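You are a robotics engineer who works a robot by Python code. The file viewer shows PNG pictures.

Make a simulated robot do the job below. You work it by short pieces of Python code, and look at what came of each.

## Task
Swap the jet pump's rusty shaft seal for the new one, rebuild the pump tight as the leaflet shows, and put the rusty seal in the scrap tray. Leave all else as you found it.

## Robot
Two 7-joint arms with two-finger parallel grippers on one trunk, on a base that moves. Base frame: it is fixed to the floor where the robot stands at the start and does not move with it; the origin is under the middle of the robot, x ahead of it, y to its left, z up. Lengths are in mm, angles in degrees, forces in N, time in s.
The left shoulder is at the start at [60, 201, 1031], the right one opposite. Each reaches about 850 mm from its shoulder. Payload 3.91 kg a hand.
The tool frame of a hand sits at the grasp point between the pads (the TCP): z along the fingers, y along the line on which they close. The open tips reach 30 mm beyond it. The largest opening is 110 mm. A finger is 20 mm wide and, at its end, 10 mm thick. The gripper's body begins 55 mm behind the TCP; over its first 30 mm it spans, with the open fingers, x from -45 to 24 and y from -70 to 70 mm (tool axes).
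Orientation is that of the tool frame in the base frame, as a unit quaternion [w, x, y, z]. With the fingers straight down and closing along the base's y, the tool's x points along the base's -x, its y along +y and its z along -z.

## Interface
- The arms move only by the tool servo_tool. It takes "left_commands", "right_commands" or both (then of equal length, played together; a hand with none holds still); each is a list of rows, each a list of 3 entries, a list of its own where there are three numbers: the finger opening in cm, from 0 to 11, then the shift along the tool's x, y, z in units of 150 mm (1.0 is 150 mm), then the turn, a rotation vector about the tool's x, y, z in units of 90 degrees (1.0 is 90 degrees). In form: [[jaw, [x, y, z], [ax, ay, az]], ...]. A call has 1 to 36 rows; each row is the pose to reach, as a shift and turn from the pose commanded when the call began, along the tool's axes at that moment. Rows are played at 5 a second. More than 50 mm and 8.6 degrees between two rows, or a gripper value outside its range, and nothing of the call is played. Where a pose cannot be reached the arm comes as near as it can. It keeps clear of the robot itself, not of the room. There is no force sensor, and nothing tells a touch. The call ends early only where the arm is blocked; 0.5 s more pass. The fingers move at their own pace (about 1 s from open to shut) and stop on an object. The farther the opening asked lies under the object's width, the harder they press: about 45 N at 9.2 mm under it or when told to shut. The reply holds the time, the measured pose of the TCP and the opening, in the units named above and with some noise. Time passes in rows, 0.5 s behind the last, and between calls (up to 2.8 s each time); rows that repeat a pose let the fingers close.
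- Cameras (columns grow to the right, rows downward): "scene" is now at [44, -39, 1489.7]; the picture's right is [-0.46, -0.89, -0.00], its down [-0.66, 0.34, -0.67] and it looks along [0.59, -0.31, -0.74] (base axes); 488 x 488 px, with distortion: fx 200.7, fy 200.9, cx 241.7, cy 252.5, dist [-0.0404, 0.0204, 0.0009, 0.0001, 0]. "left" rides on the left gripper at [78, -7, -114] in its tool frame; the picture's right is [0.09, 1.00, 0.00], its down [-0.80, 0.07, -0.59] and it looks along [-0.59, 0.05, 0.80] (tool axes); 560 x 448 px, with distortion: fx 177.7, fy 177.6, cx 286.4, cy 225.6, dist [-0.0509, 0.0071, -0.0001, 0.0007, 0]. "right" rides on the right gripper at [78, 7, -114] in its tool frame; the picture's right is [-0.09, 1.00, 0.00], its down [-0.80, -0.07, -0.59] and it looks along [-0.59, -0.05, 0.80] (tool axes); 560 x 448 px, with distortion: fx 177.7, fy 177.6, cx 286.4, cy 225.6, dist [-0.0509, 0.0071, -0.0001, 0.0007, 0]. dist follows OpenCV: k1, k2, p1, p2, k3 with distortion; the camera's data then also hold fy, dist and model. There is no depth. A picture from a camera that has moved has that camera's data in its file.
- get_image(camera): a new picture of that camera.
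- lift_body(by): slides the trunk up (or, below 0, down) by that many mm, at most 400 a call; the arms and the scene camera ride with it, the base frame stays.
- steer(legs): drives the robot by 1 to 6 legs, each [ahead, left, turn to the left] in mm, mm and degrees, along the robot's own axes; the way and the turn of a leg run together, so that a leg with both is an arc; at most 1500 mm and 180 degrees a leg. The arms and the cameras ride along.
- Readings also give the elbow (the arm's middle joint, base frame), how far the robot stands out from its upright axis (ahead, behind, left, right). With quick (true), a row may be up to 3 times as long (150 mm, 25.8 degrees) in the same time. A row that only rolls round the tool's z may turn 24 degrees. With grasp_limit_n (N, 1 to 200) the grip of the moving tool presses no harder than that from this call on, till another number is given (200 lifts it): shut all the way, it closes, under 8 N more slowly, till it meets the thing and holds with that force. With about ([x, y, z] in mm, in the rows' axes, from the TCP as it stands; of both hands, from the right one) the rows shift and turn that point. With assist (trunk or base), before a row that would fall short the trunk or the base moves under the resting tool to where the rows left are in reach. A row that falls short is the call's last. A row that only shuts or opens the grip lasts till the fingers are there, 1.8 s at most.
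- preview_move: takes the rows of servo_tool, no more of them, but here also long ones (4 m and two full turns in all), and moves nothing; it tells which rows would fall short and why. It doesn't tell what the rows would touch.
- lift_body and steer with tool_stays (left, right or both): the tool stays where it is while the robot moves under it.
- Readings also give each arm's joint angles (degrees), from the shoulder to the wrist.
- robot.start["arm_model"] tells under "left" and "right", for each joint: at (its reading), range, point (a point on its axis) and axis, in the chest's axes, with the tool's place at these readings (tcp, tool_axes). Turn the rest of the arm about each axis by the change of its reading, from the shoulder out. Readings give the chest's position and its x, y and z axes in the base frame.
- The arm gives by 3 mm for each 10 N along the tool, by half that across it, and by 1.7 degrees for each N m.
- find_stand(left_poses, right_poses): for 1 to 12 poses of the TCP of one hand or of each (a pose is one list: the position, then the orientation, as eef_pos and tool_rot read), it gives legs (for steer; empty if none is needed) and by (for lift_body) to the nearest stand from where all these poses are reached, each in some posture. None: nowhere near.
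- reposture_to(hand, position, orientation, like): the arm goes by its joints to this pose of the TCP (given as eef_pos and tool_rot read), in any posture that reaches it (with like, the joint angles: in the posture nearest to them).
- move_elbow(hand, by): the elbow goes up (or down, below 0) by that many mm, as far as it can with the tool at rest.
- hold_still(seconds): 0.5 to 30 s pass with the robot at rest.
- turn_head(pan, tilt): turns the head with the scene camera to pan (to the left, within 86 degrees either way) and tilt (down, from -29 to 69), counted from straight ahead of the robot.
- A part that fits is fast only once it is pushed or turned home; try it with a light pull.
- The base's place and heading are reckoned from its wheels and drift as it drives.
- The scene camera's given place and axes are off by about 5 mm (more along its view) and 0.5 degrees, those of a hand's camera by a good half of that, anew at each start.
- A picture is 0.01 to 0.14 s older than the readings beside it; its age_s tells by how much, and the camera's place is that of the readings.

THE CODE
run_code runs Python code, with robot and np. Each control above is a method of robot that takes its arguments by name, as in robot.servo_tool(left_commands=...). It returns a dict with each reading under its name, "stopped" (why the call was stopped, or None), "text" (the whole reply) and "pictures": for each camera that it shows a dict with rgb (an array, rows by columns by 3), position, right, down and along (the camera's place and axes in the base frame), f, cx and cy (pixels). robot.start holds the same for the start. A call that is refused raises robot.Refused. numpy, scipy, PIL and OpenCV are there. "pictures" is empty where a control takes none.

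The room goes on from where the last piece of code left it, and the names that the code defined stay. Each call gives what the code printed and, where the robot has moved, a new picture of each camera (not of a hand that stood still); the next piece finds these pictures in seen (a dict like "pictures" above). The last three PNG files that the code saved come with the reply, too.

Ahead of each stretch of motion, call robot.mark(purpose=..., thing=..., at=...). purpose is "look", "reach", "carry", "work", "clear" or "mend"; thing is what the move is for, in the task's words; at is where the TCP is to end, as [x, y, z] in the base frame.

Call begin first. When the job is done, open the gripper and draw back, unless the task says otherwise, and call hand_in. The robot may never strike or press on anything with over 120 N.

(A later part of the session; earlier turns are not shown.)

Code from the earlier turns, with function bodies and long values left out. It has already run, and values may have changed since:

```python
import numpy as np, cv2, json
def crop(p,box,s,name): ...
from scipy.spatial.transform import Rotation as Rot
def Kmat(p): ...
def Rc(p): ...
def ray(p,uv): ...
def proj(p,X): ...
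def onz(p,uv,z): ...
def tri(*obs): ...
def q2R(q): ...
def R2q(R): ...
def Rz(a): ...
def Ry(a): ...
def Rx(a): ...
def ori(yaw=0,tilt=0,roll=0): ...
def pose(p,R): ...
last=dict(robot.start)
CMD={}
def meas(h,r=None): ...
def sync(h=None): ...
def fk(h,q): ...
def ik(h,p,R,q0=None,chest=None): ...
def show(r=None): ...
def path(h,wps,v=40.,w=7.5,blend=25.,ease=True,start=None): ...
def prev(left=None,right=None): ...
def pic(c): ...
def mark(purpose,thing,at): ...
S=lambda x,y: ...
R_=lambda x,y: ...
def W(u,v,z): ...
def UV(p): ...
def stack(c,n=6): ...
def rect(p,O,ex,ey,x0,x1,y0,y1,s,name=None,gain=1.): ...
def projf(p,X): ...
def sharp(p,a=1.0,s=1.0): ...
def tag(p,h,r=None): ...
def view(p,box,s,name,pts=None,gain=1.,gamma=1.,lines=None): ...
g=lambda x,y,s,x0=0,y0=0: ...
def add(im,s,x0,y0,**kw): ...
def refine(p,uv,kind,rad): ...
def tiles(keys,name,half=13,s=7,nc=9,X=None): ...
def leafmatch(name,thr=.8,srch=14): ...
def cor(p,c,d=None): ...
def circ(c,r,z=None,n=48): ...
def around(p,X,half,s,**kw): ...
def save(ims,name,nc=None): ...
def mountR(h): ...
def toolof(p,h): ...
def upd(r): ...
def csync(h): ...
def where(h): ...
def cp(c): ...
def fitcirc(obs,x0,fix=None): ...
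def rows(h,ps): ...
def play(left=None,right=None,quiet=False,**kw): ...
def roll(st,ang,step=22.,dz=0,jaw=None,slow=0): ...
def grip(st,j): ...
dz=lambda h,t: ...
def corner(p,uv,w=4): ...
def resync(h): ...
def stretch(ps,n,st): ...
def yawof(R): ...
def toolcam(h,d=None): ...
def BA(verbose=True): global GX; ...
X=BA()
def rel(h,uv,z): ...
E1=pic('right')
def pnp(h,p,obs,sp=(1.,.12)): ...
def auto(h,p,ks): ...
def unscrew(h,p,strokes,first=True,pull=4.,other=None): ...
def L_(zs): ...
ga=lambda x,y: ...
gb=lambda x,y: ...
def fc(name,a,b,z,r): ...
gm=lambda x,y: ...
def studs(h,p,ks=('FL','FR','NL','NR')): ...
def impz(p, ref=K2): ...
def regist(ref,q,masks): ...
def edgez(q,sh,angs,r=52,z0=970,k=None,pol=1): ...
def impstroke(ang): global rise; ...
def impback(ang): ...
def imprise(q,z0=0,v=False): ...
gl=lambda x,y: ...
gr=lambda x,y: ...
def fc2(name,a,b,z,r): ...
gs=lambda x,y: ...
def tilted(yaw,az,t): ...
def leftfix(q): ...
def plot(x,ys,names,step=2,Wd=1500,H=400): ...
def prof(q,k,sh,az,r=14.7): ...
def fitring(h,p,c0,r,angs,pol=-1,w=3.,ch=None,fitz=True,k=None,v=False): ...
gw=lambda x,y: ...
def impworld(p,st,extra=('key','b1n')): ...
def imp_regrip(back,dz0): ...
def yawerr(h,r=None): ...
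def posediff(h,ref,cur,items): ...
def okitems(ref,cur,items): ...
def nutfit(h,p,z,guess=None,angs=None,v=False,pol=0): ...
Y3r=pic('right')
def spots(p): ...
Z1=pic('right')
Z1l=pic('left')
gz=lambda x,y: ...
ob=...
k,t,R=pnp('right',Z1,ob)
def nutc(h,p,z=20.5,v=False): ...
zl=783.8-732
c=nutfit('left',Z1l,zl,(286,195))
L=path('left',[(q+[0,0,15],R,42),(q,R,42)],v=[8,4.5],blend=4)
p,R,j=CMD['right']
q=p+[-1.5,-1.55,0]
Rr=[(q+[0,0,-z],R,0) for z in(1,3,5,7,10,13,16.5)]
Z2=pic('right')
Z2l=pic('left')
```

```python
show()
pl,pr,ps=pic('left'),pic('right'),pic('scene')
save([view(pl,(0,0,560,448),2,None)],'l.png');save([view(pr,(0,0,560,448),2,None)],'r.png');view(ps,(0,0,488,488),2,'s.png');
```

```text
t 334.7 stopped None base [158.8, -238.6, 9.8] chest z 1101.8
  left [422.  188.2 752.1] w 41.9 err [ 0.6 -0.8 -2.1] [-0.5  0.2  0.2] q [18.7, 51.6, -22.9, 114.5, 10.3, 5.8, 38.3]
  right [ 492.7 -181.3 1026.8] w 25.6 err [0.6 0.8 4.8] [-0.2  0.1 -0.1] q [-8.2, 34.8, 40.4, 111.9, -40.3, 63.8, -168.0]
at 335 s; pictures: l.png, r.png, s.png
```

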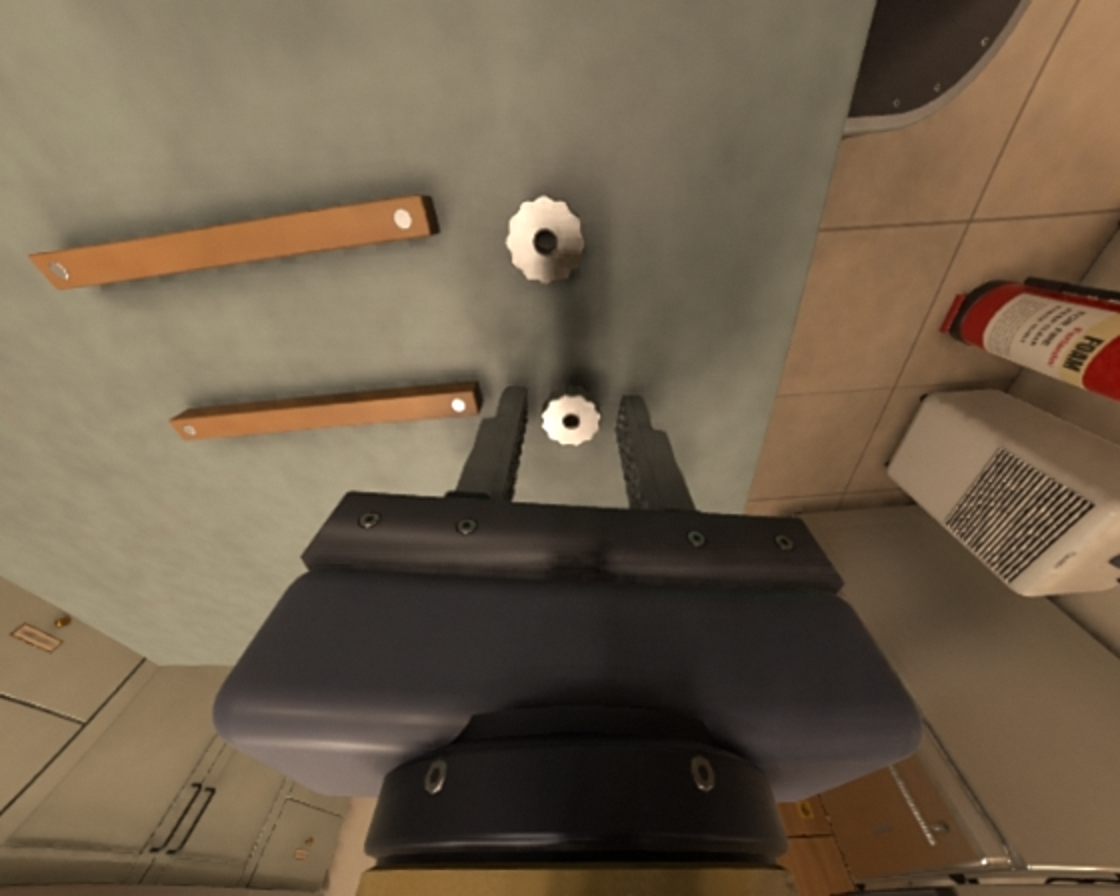

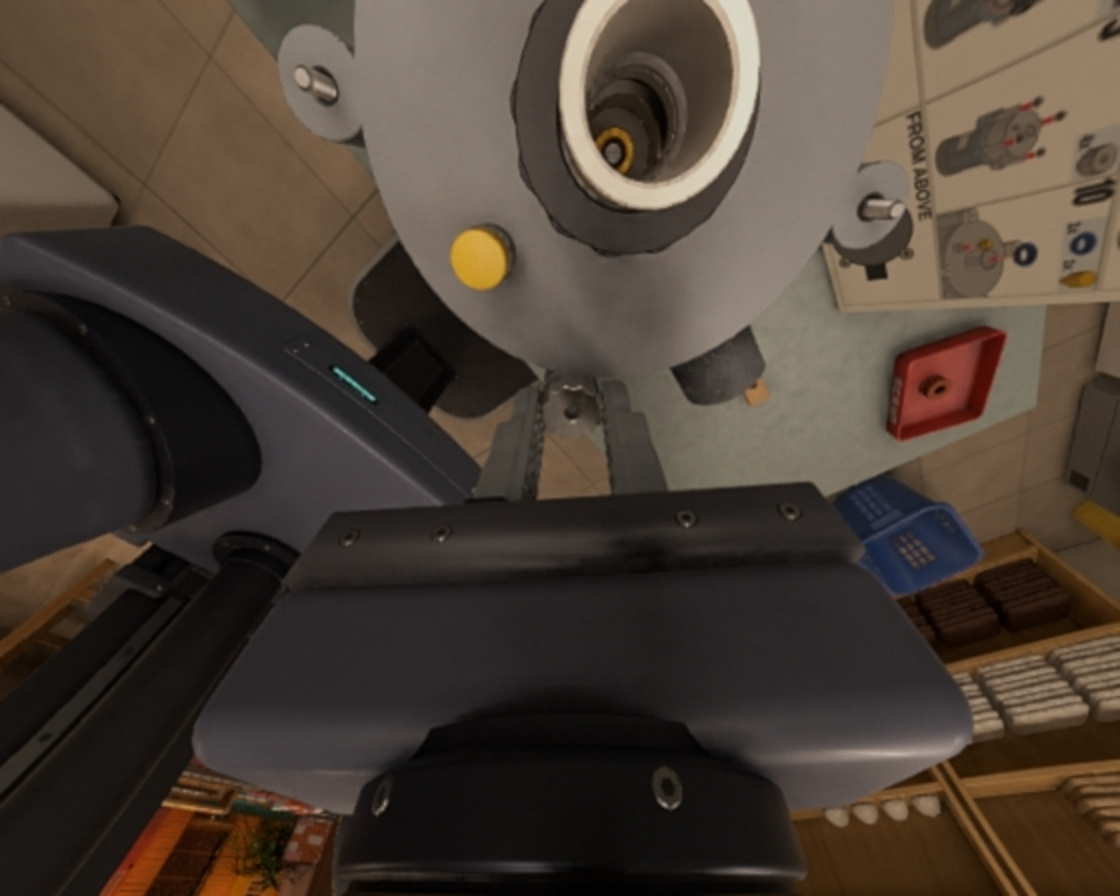

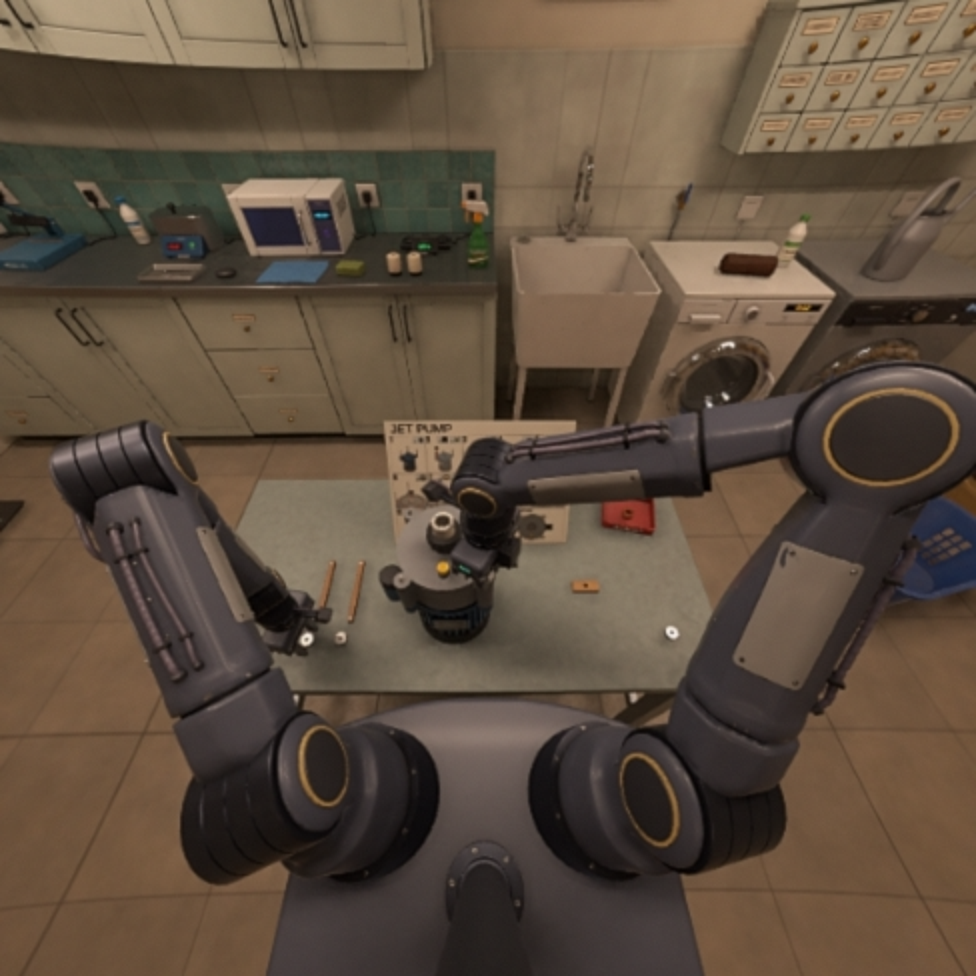

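```python
mark('work','near-right knurled nut',[493,-181,1026])
K0=pic('right')
a=roll(CMD['right'],-380,step=23.5,slow=2,dz=-0.5)
b=grip(CMD['left'],0)
play(right=a,left=b)
K1=pic('right');where('right');print(yawerr('right'))
print(nutfit('right',K0,20.5),nutfit('right',K1,20.5))
KL=pic('left');print(nutfit('left',KL,20.5))
save([view(K0,(246,170,326,240),8,None,gamma=.7),view(K1,(246,170,326,240),8,None,gamma=.7),view(KL,(246,170,326,240),8,None)],'k.png')
```

```text
t 338.8 stopped None base [158.8, -238.6, 9.8] chest z 1100.9
  left [421.7 188.2 752.2] w 24.0 err [ 0.3 -0.8 -2. ] [-0.6  0.2  0.2] q [18.6, 51.7, -22.9, 114.4, 10.3, 6.1, 38.4]
  right [ 492.3 -182.1 1025.4] w 25.5 err [0.2 0.  3.9] [-0.1  0.2 -0. ] q [-77.6, 39.0, -50.2, 112.1, 15.1, 53.0, 161.1]
at right [ 491.38 -180.79 1024.61] off cmd [-0.73  1.32  3.11] [-0.1   0.22  0.19]
[-0.05  0.19]
[ 1.51  0.1  20.5 ] [ 1.61 -0.39 20.5 ]
[-1.01  0.28 20.5 ]
at 339 s; pictures: scene, right, left, k.png
```

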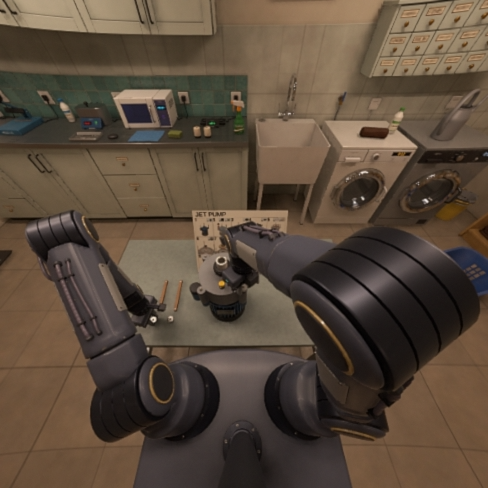

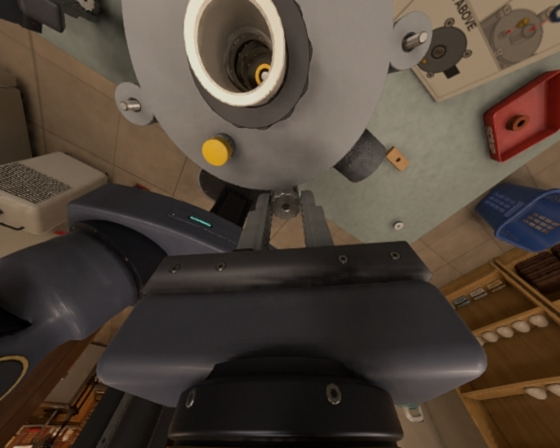

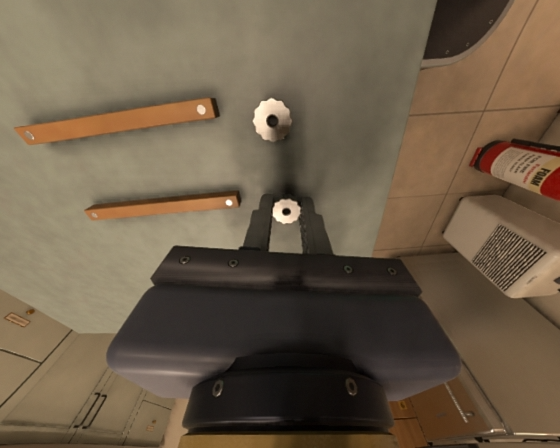

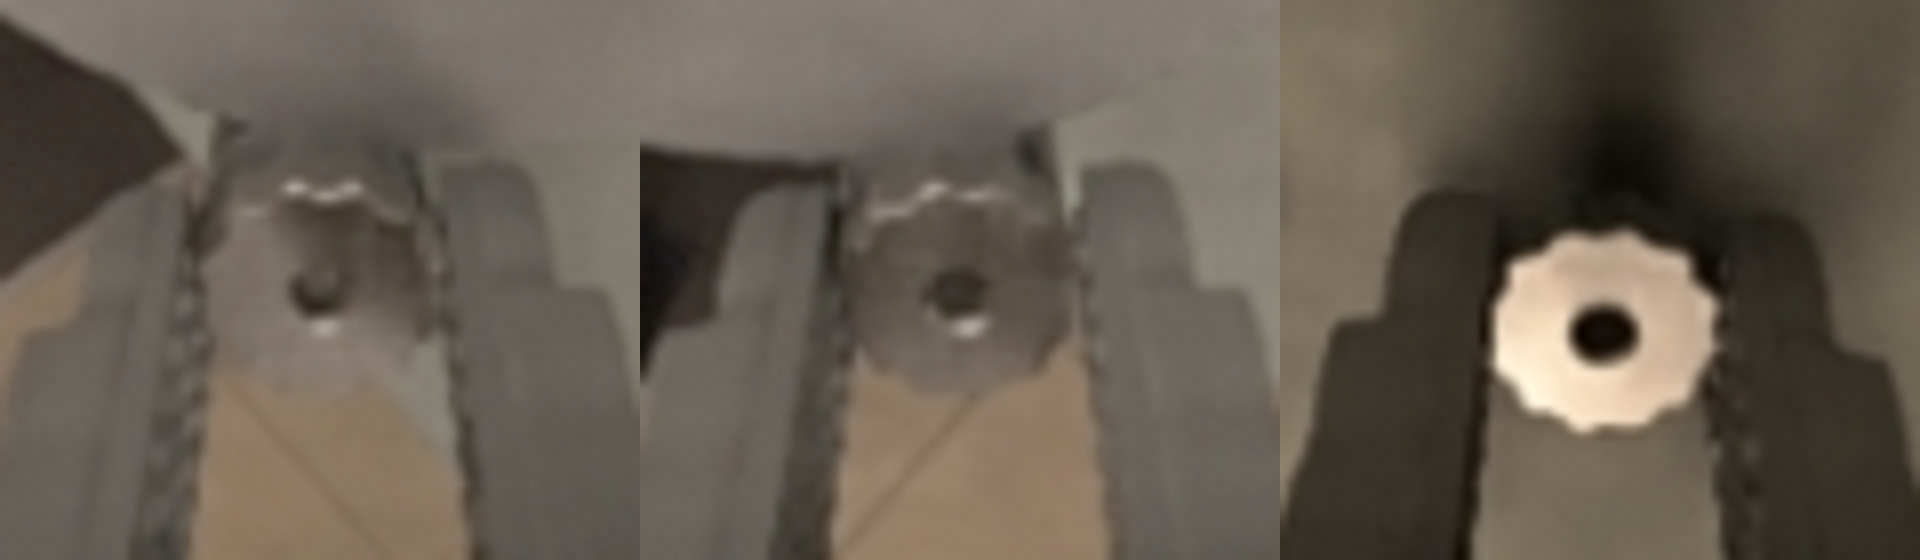

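```python
def avg(h,n=10,v=True):
    L=[toolof(pic(h),h) for _ in range(n)]
    t=np.mean([l[0] for l in L],0);R=Rot.from_matrix([l[1] for l in L]).mean().as_matrix()
    e=Rot.from_matrix(R@CMD[h][1].T).as_rotvec(degrees=True)
    if v: print('avg',h,t,'sd',np.std([l[0] for l in L],0),'off',t-CMD[h][0],'rot',e)
    return t,R,e
avg('right')
p=CMD['right'][0]+[0,0,1.0];R=CMD['right'][1]
a=[(p,R,36)]*2
a+=roll(a[-1],380,step=23.8)
play(right=a)
avg('right')
K2=pic('right');print(nutfit('right',K2,20.5))
save([view(K1,(246,170,326,240),8,None,gamma=.7),view(K2,(246,170,326,240),8,None,gamma=.7),view(E1,(246,170,326,240),8,None,gamma=.7)],'k.png')
```

```text
avg right [ 491.38 -180.79 1024.61] sd [0. 0. 0.] off [-0.73  1.32  3.11] rot [-0.1   0.22  0.19]
t 342.8 stopped None base [158.8, -238.6, 9.8] chest z 1100.5
  left [422.  188.  752.3] w 24.0 err [ 0.6 -1.  -1.9] [-0.6  0.2  0.2] q [18.6, 51.5, -22.9, 114.5, 10.3, 6.0, 38.3]
  right [ 493.1 -181.8 1025.1] w 36.3 err [1.  0.3 2.6] [-0.5 -0.3  0. ] q [-11.0, 33.6, 36.7, 112.3, -38.8, 62.3, -169.4]
avg right [ 492.8  -182.42 1024.63] sd [0. 0. 0.] off [ 0.69 -0.31  2.13] rot [-0.44 -0.21  0.06]
[ 0.91 -0.15 20.5 ]
at 343 s; pictures: scene, right, k.png
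```

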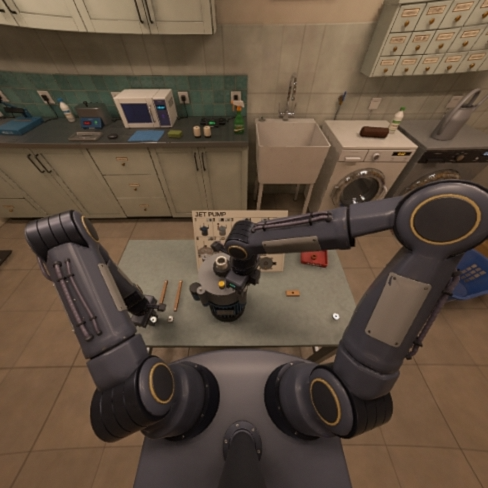

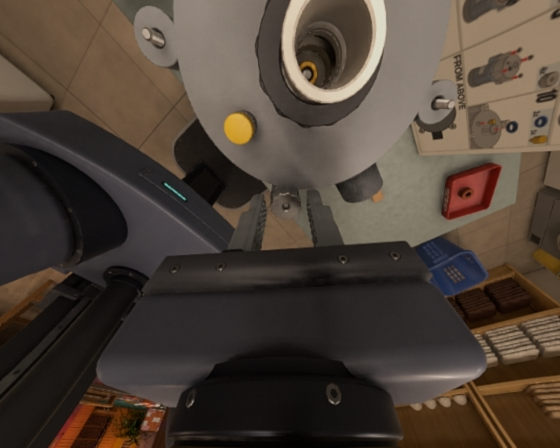

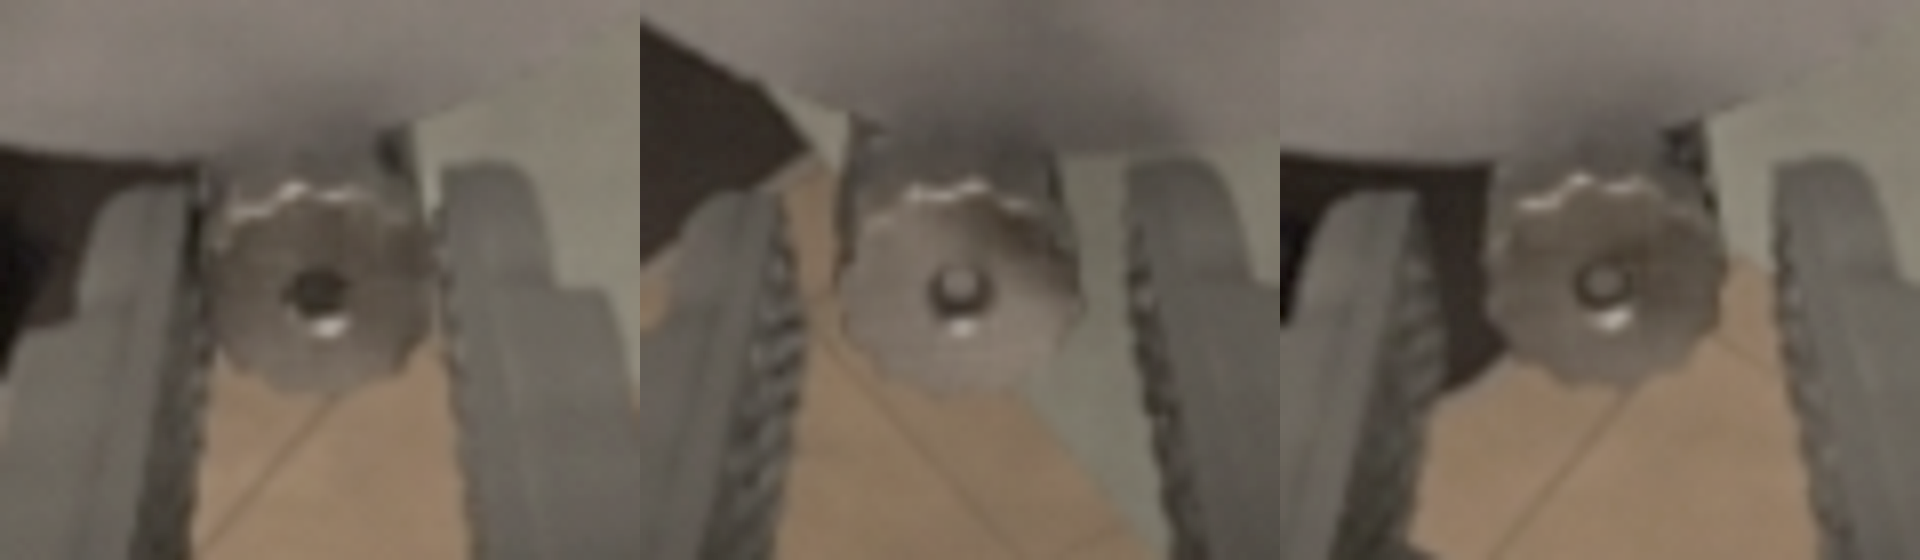

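```python
def stroke(h,ang,back=None,up=1.0,slow=0,close=True,other=None):
    o='left' if h=='right' else 'right'
    a=grip(CMD[h],0) if close else []
    a+=roll(a[-1] if a else CMD[h],-ang,step=23.5,dz=-ang/360,slow=slow)
    r=play(**{h:a},quiet=True);t,Rm=meas(h)
    print('stroke',r['clock'],t,'w',r[h+'_gripper_width'],'err',t-CMD[h][0],Rot.from_matrix(Rm@CMD[h][1].T).as_rotvec(degrees=True),'yawerr',yawerr(h),r[h+'_joint angles'])
    k=pic(h)
    if r['stopped'] or back is None or r[h+'_gripper_width']<20: return k
    p=CMD[h][0]+[0,0,up];R=CMD[h][1]
    a=[(CMD[h][0],R,36),(p,R,36)]
    a+=roll(a[-1],back,step=23.8)
    kw={}
    if other: kw[o]=stretch(other,max(len(a),len(other)),CMD[o])
    play(**{h:a},**kw)
    return k
K3=stroke('right',380,380)
K4=pic('right');print(nutfit('right',K4,20.5))
save([view(K3,(246,170,326,240),8,None,gamma=.7),view(K4,(246,170,326,240),8,None,gamma=.7),view(E1,(246,170,326,240),8,None,gamma=.7)],'k.png')
```

```text
stroke 347.4 [ 492.7 -182.5 1023.8] w 23.8 err [ 0.6  -0.39  2.36] [-0.15  0.06  0.05] yawerr [0.05 0.01] [-79.5, 40.8, -53.1, 112.2, 18.0, 53.4, 158.7]
t 351.9 stopped None base [158.8, -238.6, 9.8] chest z 1100.9
  left [422.  188.  752.2] w 24.0 err [ 0.6 -1.  -2. ] [-0.6  0.2  0.2] q [18.7, 51.6, -22.9, 114.5, 10.3, 6.0, 38.3]
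  right [ 492.4 -182.2 1026.3] w 35.9 err [ 0.3 -0.1  3.9] [-0.3 -0.4  0.2] q [-11.7, 33.3, 35.9, 112.4, -38.5, 61.9, -169.7]
[ 1.8   0.46 20.5 ]
at 352 s; pictures: scene, k.png
```

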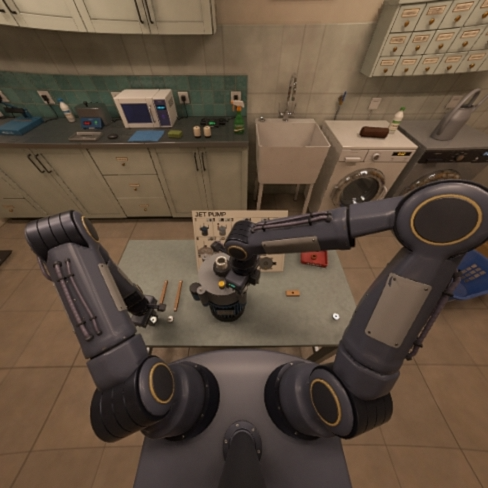

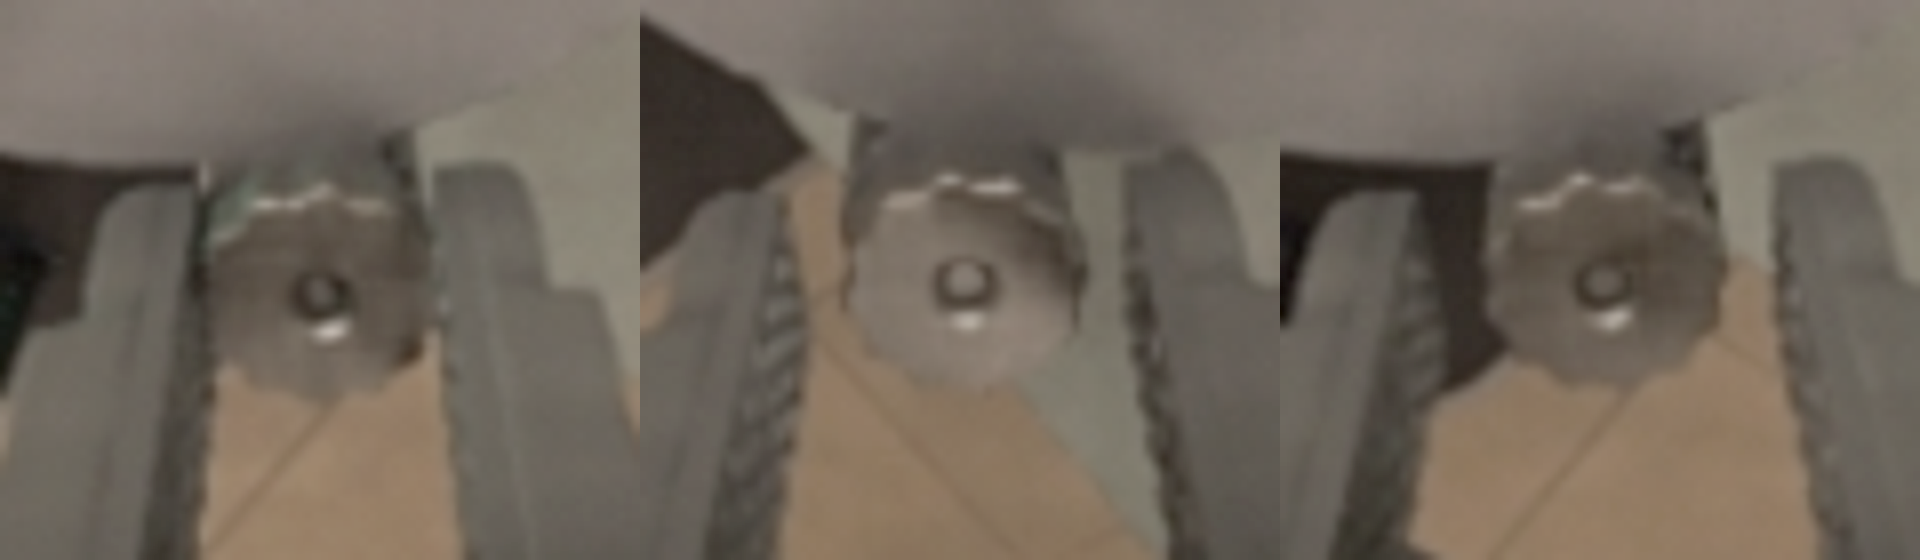

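```python
K5=stroke('right',305)
save([view(K5,(246,170,326,240),8,None,gamma=.7),view(K3,(246,170,326,240),8,None,gamma=.7),view(E1,(246,170,326,240),8,None,gamma=.7)],'k.png')
```

```text
stroke 355.6 [ 493.7 -180.8 1023.9] w 25.5 err [1.6  1.31 2.3 ] [-0.15 -0.05 -0.03] yawerr [-0.03  0.03] [-65.3, 32.6, -32.7, 112.2, 0.6, 51.2, 99.8]
at 356 s; pictures: scene, right, k.png
```

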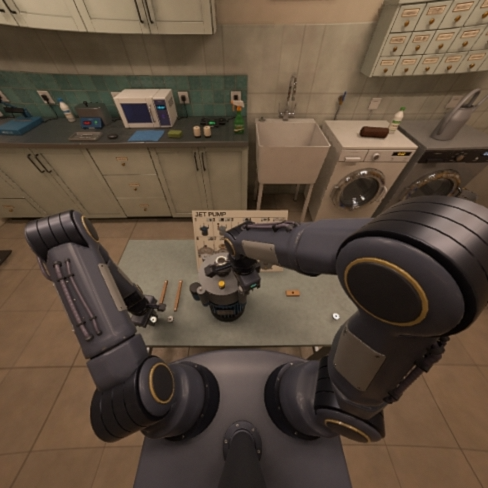

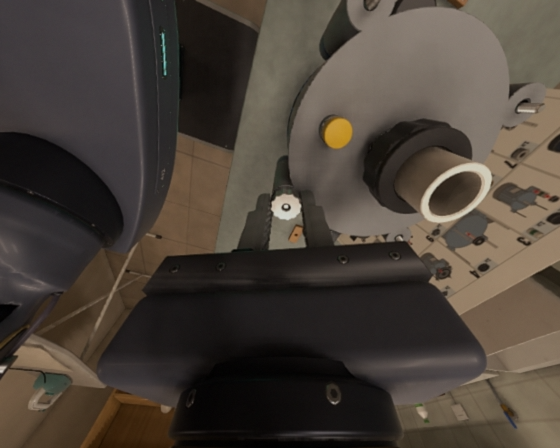

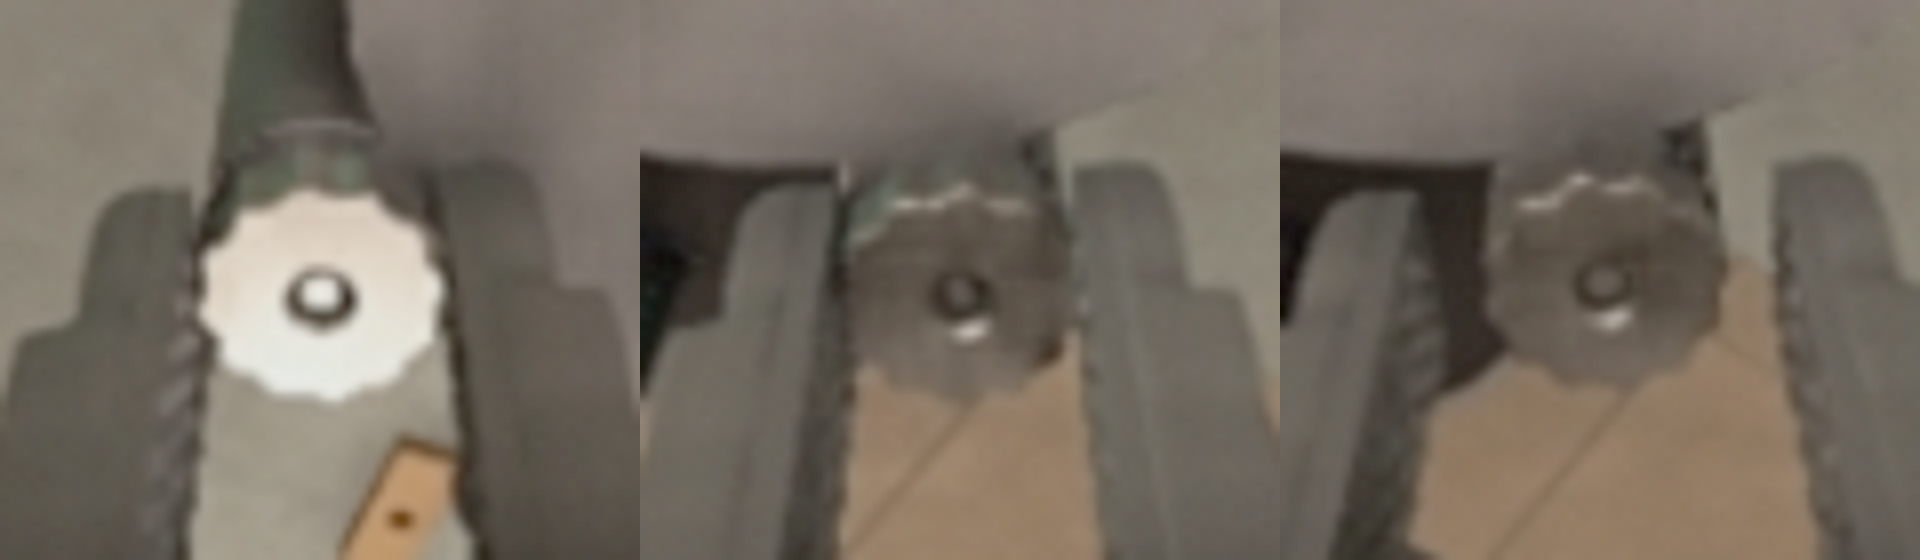

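```python
def phase(h,p,z=20.5,c=None,N=12):
    k=toolcam(h);G=p['rgb'].astype(np.float32).mean(2)
    c=nutfit(h,p,z) if c is None else c
    an=np.radians(np.arange(0,360,2.));rs=np.arange(11.2,13.4,.2)
    P=np.stack([c[0]+rs[:,None]*np.cos(an),c[1]+rs[:,None]*np.sin(an),np.full((len(rs),len(an)),z)],-1)
    u=projf(k,P.reshape(-1,3)).reshape(len(rs),len(an),2).astype(np.float32)
    pr=cv2.remap(G,u[...,0],u[...,1],cv2.INTER_CUBIC).mean(0)
    from scipy.ndimage import gaussian_filter1d
    pr=pr-gaussian_filter1d(pr,7,mode='wrap')
    F=(pr*np.exp(1j*N*an)).mean()
    return round(np.degrees(np.angle(F))/N,1),round(abs(F),1)
def nudge(h,ang,n=2):
    st=CMD[h];a=[(st[0]+[0,0,-ang/360*(i+1)/n],st[1]@Rz(ang*(i+1)/n),0) for i in range(n)]
    r=play(**{h:a},quiet=True);t,Rm=meas(h);k=pic(h)
    print('nudge',r['clock'],r['stopped'],t,'w',r[h+'_gripper_width'],'err',t-CMD[h][0],'yawerr',yawerr(h),'phase',phase(h,k),'yaw',round(yawof(CMD[h][1])),r[h+'_joint angles'])
    return k
print(phase('right',K5))
K6=nudge('right',36,3)
save([view(K5,(246,170,326,240),8,None,gamma=.7),view(K6,(246,170,326,240),8,None,gamma=.7)],'k.png')
```

```text
(np.float64(-2.7), np.float64(9.9))
nudge 356.5 None [ 493.2 -181.  1023.8] w 25.5 err [1.1  1.11 2.3 ] yawerr [0.11 0.19] phase (np.float64(-3.4), np.float64(3.1)) yaw -91 [-72.9, 36.1, -43.2, 112.3, 9.0, 51.7, 127.7]
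at 357 s; pictures: scene, right, k.png
```

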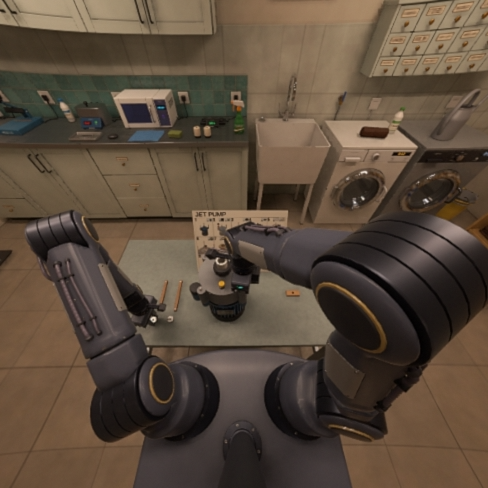

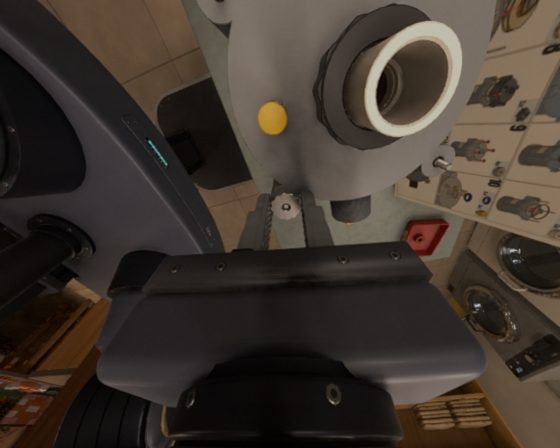

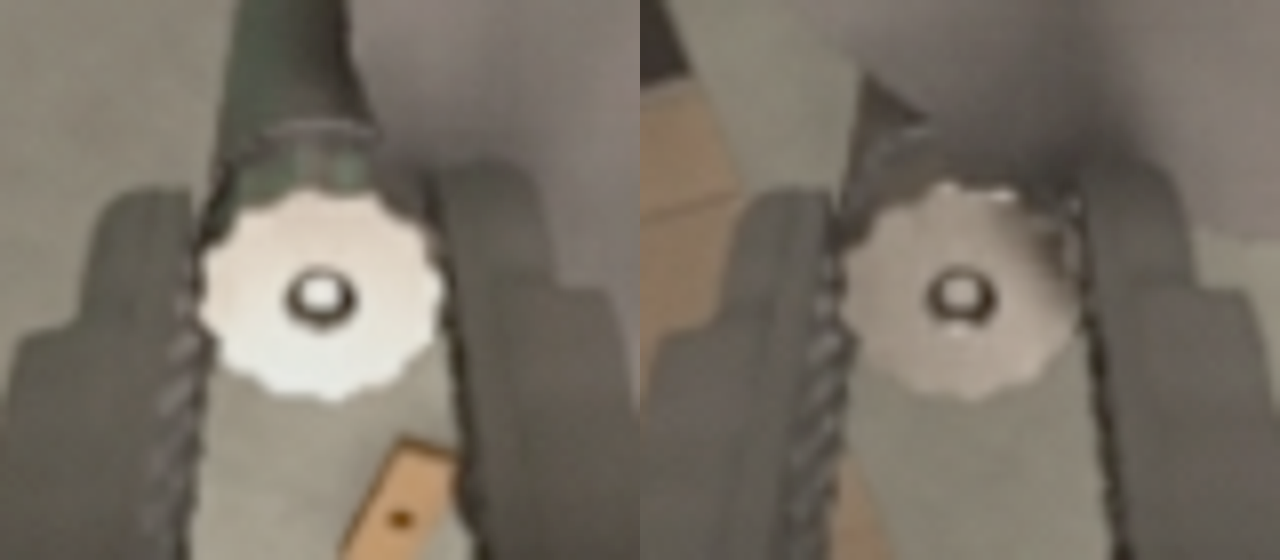

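```python
K7=nudge('right',23,2)
save([view(K6,(246,170,326,240),8,None,gamma=.7),view(K7,(246,170,326,240),8,None,gamma=.7)],'k.png')
```

```text
nudge 357.3 None [ 492.8 -182.  1023.1] w 25.5 err [0.7  0.11 1.67] yawerr [0.33 0.31] phase (np.float64(-7.6), np.float64(1.9)) yaw -114 [-76.9, 38.7, -49.1, 112.2, 14.2, 52.6, 145.9]
at 357 s; pictures: scene, right, k.png
```

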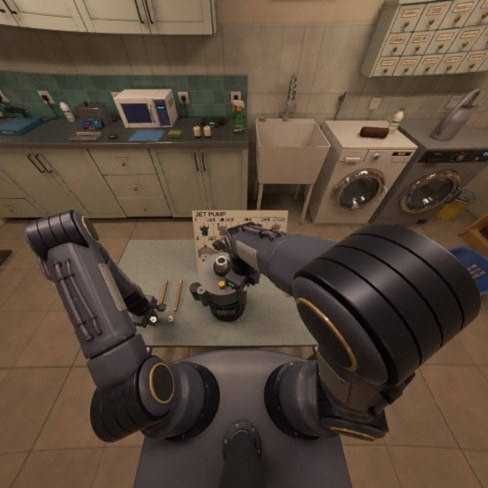

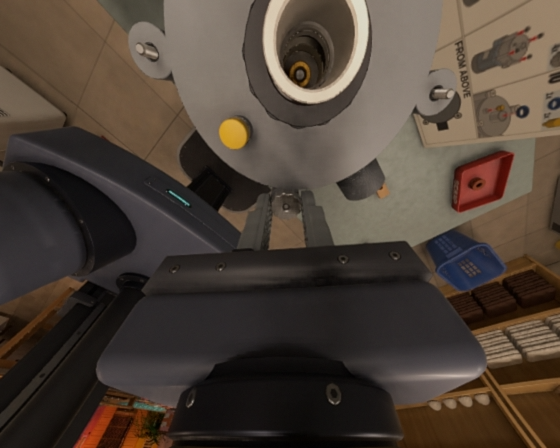

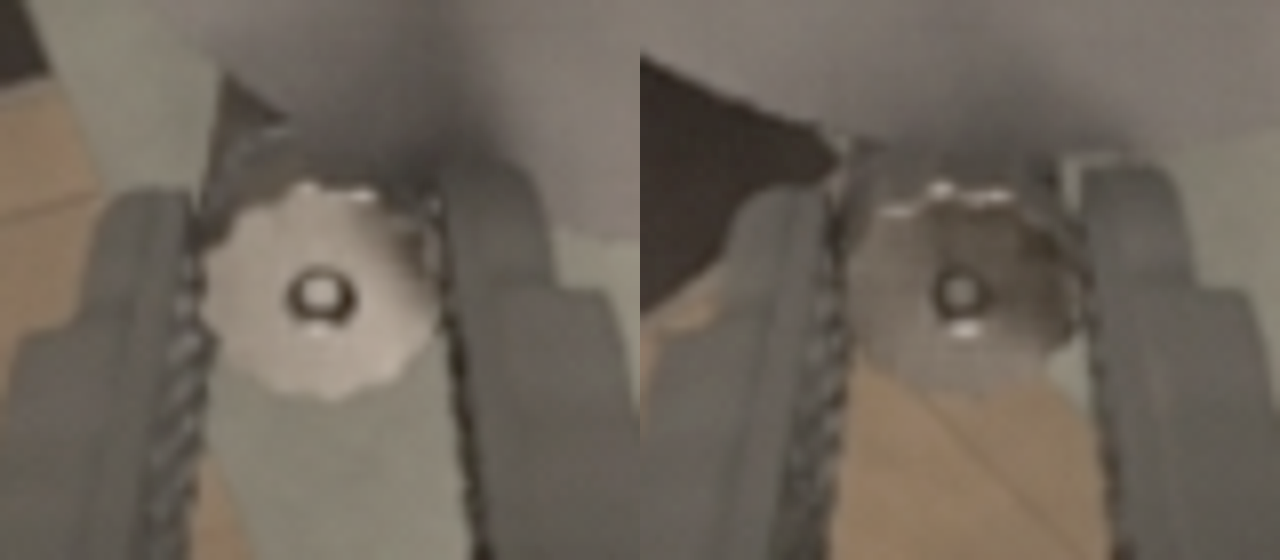

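```python
print(robot.start['arm_model']['right']['joints'][-1] if 'joints' in robot.start['arm_model']['right'] else robot.start['arm_model']['right'])
K8=nudge('right',21,2)
save([view(K6,(246,170,326,240),8,None,gamma=.7),view(K7,(246,170,326,240),8,None,gamma=.7),view(K8,(246,170,326,240),8,None,gamma=.7)],'k.png')
```

```text
{'at': [-20.33, -3.07, -44.15, 94.17, -20.7, 80.23, -21.78], 'range': [[-129.0, 129.0], [-84.0, 118.0], [-147.0, 147.0], [2.0, 152.0], [-164.0, 164.0], [-115.0, 115.0], [-172.0, 172.0]], 'point': [[58.9, -145.2, -150.7], [58.8, -200.3, 0.5], [53.6, -236.7, 95.0], [41.4, -321.6, 315.5], [132.8, -358.1, 298.7], [327.0, -435.7, 263.0], [327.1, -435.7, 193.0]], 'axis': [[0.0011, 0.3419, -0.9398], [-0.3478, 0.8812, 0.3202], [-0.0513, -0.3588, 0.932], [0.4025, 0.8467, 0.3481], [0.9153, -0.3658, -0.1684], [0.3711, 0.9286, -0.0003], [0.0011, -0.0008, -1.0]], 'slides': [False, False, False, False, False, False, False], 'tcp': [327.2, -435.8, 58.0], 'tool_axes': [[-1.0, 0.0001, -0.0011], [0.0001, 1.0, -0.0008], [0.0011, -0.0008, -1.0]]}
nudge 358.1 None [ 492.4 -182.1 1023.4] w 23.9 err [0.3  0.01 2.02] yawerr [0.65 0.74] phase (np.float64(8.0), np.float64(1.4)) yaw -135 [-81.8, 42.8, -57.0, 112.3, 21.7, 54.3, 159.5]
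at 358 s; pictures: scene, right, k.png
```

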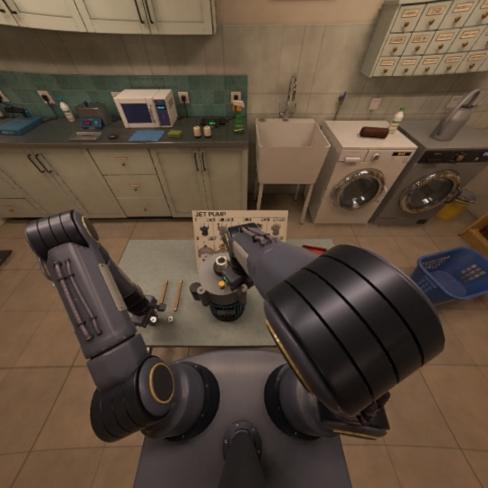

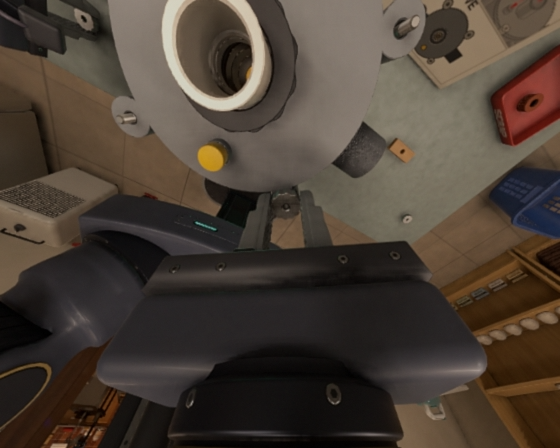

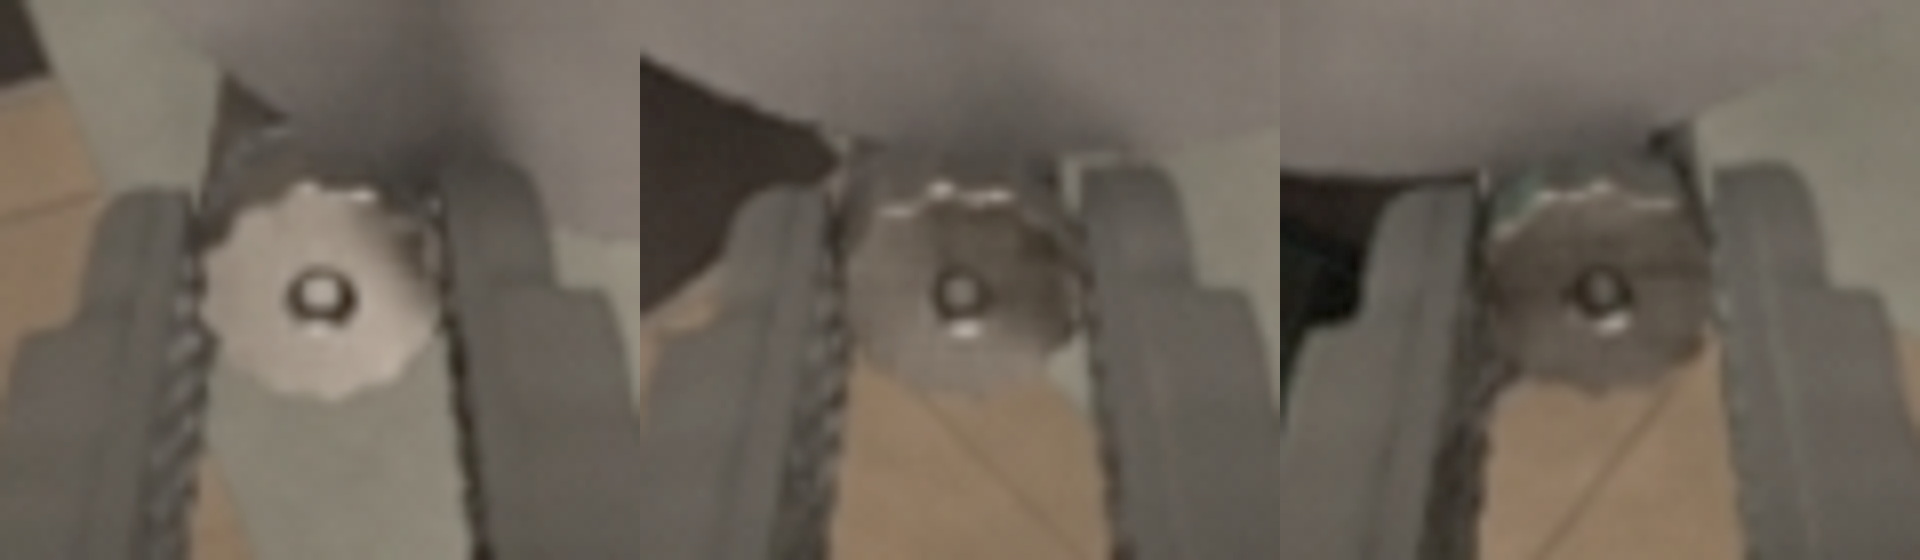

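```python
K9=nudge('right',9,1)
save([view(K7,(246,170,326,240),8,None,gamma=.7),view(K8,(246,170,326,240),8,None,gamma=.7),view(K9,(246,170,326,240),8,None,gamma=.7)],'k.png')
```

```text
nudge 358.6 None [ 490.4 -181.9 1023.1] w 23.9 err [-1.7   0.21  1.75] yawerr [0.25 0.32] phase (np.float64(7.6), np.float64(1.4)) yaw -144 [-85.6, 47.5, -63.7, 112.3, 28.7, 56.8, 162.5]
at 359 s; pictures: scene, right, k.png
```

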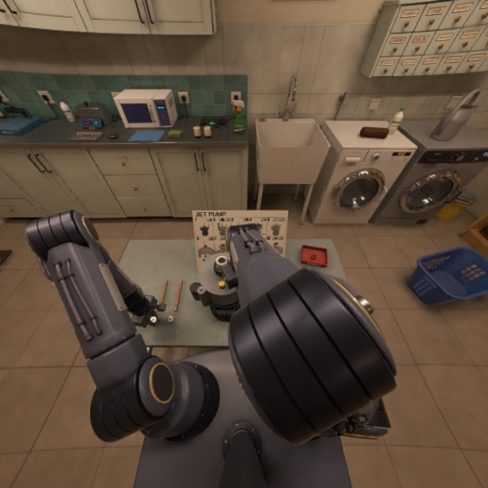

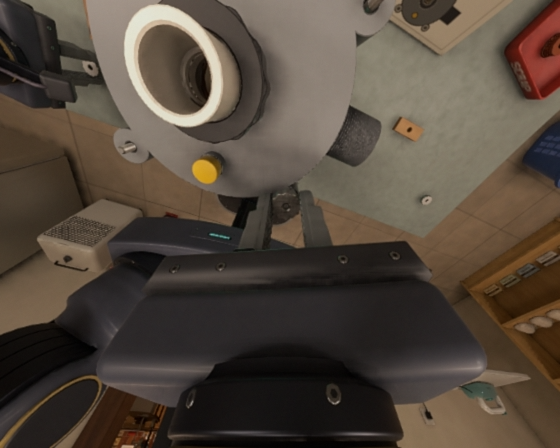

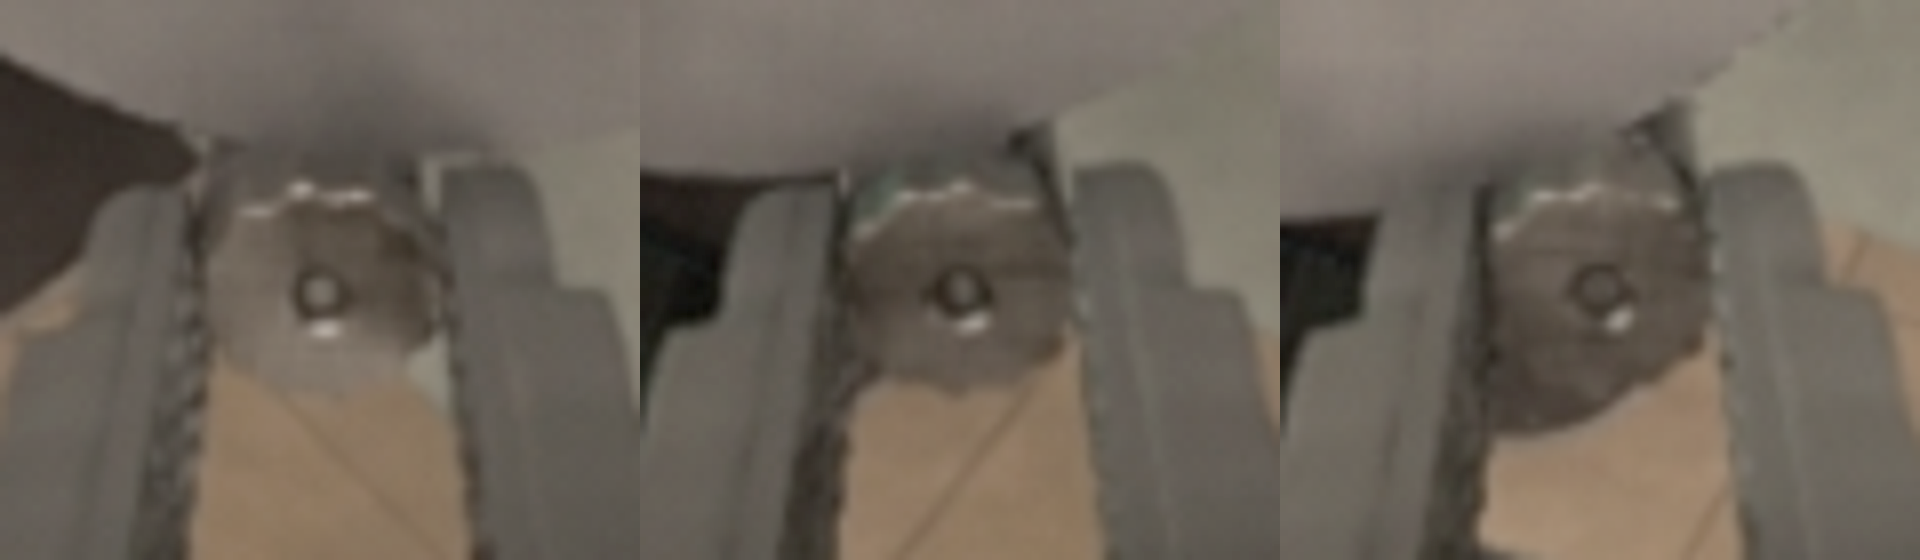

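```python
print([ (n,phase(h,k)) for n,h,k in(('KL','left',KL),('K0','right',K0),('K1','right',K1),('K3','right',K3))])
p=CMD['right'][0]+[0,0,1.0];R=CMD['right'][1]
a=[(CMD['right'][0],R,36),(p,R,36)]
a+=roll(a[-1],120,step=23.8)
play(right=a)
M0=pic('right');print(nutfit('right',M0,20.5),phase('right',M0))
save([view(K9,(246,170,326,240),8,None,gamma=.7),view(M0,(246,170,326,240),8,None,gamma=.7)],'k.png')
```

```text
[('KL', (np.float64(6.9), np.float64(12.1))), ('K0', (np.float64(-11.7), np.float64(1.6))), ('K1', (np.float64(-8.2), np.float64(1.1))), ('K3', (np.float64(3.8), np.float64(1.6)))]
t 360.9 stopped None base [158.8, -238.5, 9.8] chest z 1099.2
  left [422.1 188.1 752.2] w 24.0 err [ 0.7 -0.9 -2. ] [-0.6  0.2  0.2] q [18.6, 51.4, -23.0, 114.5, 10.3, 6.1, 38.3]
  right [ 492.  -182.  1024.3] w 36.0 err [-0.1  0.1  1.9] [-0.2 -0.2  0.5] q [-66.7, 32.8, -34.4, 112.4, 1.6, 51.2, 67.4]
[-0.39  0.82 20.5 ] (np.float64(6.4), np.float64(6.5))
at 361 s; pictures: scene, right, k.png
```

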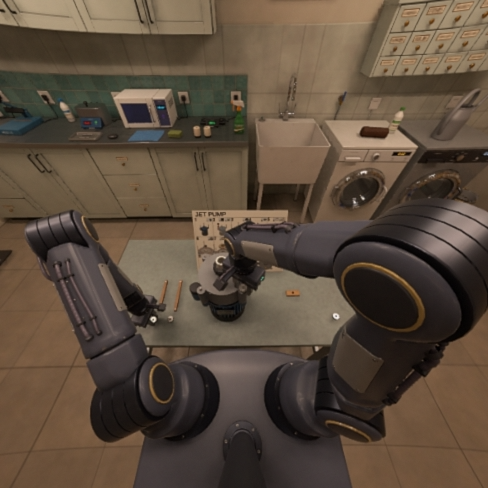

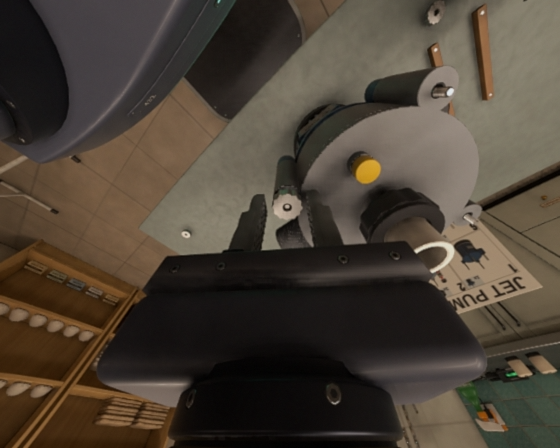

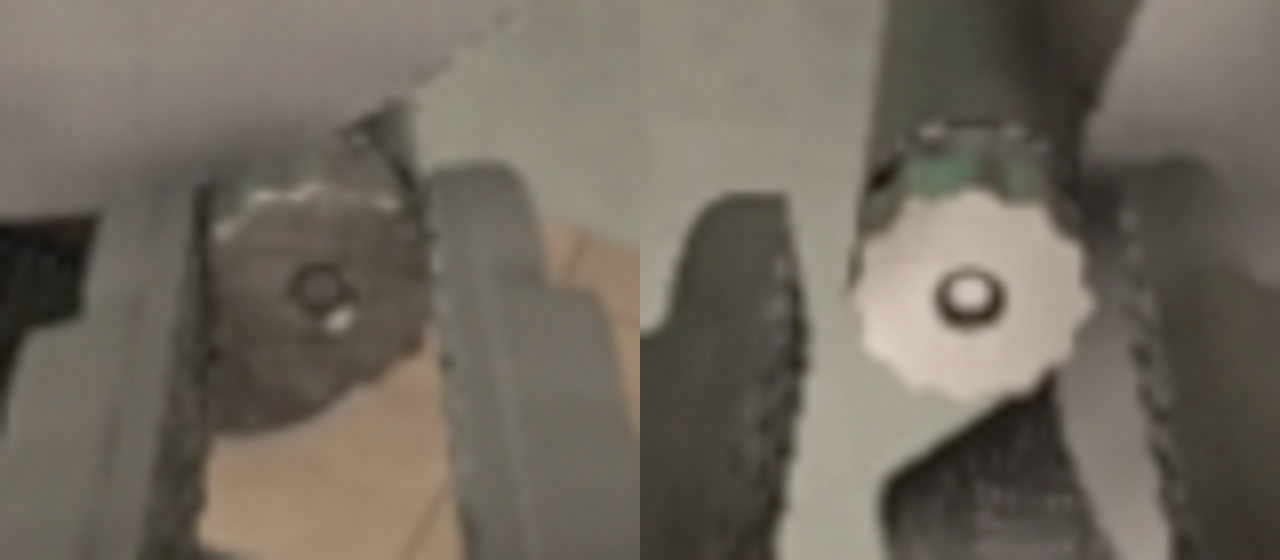

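```python
st=CMD['right'];play(right=grip(st,0)+[(st[0],st[1]@Rz(10),0),(st[0],st[1]@Rz(20),0)],quiet=True)
M1=pic('right');print(last['right_gripper_width'],yawerr('right'),phase('right',M1),meas('right')[0])
save([view(M0,(246,170,326,240),8,None,gamma=.7),view(M1,(246,170,326,240),8,None,gamma=.7)],'k.png')
```

```text
25.6 [0.82 0.85] (np.float64(6.8), np.float64(8.0)) [ 492.6 -181.4 1025.9]
at 362 s; pictures: scene, right, k.png
```

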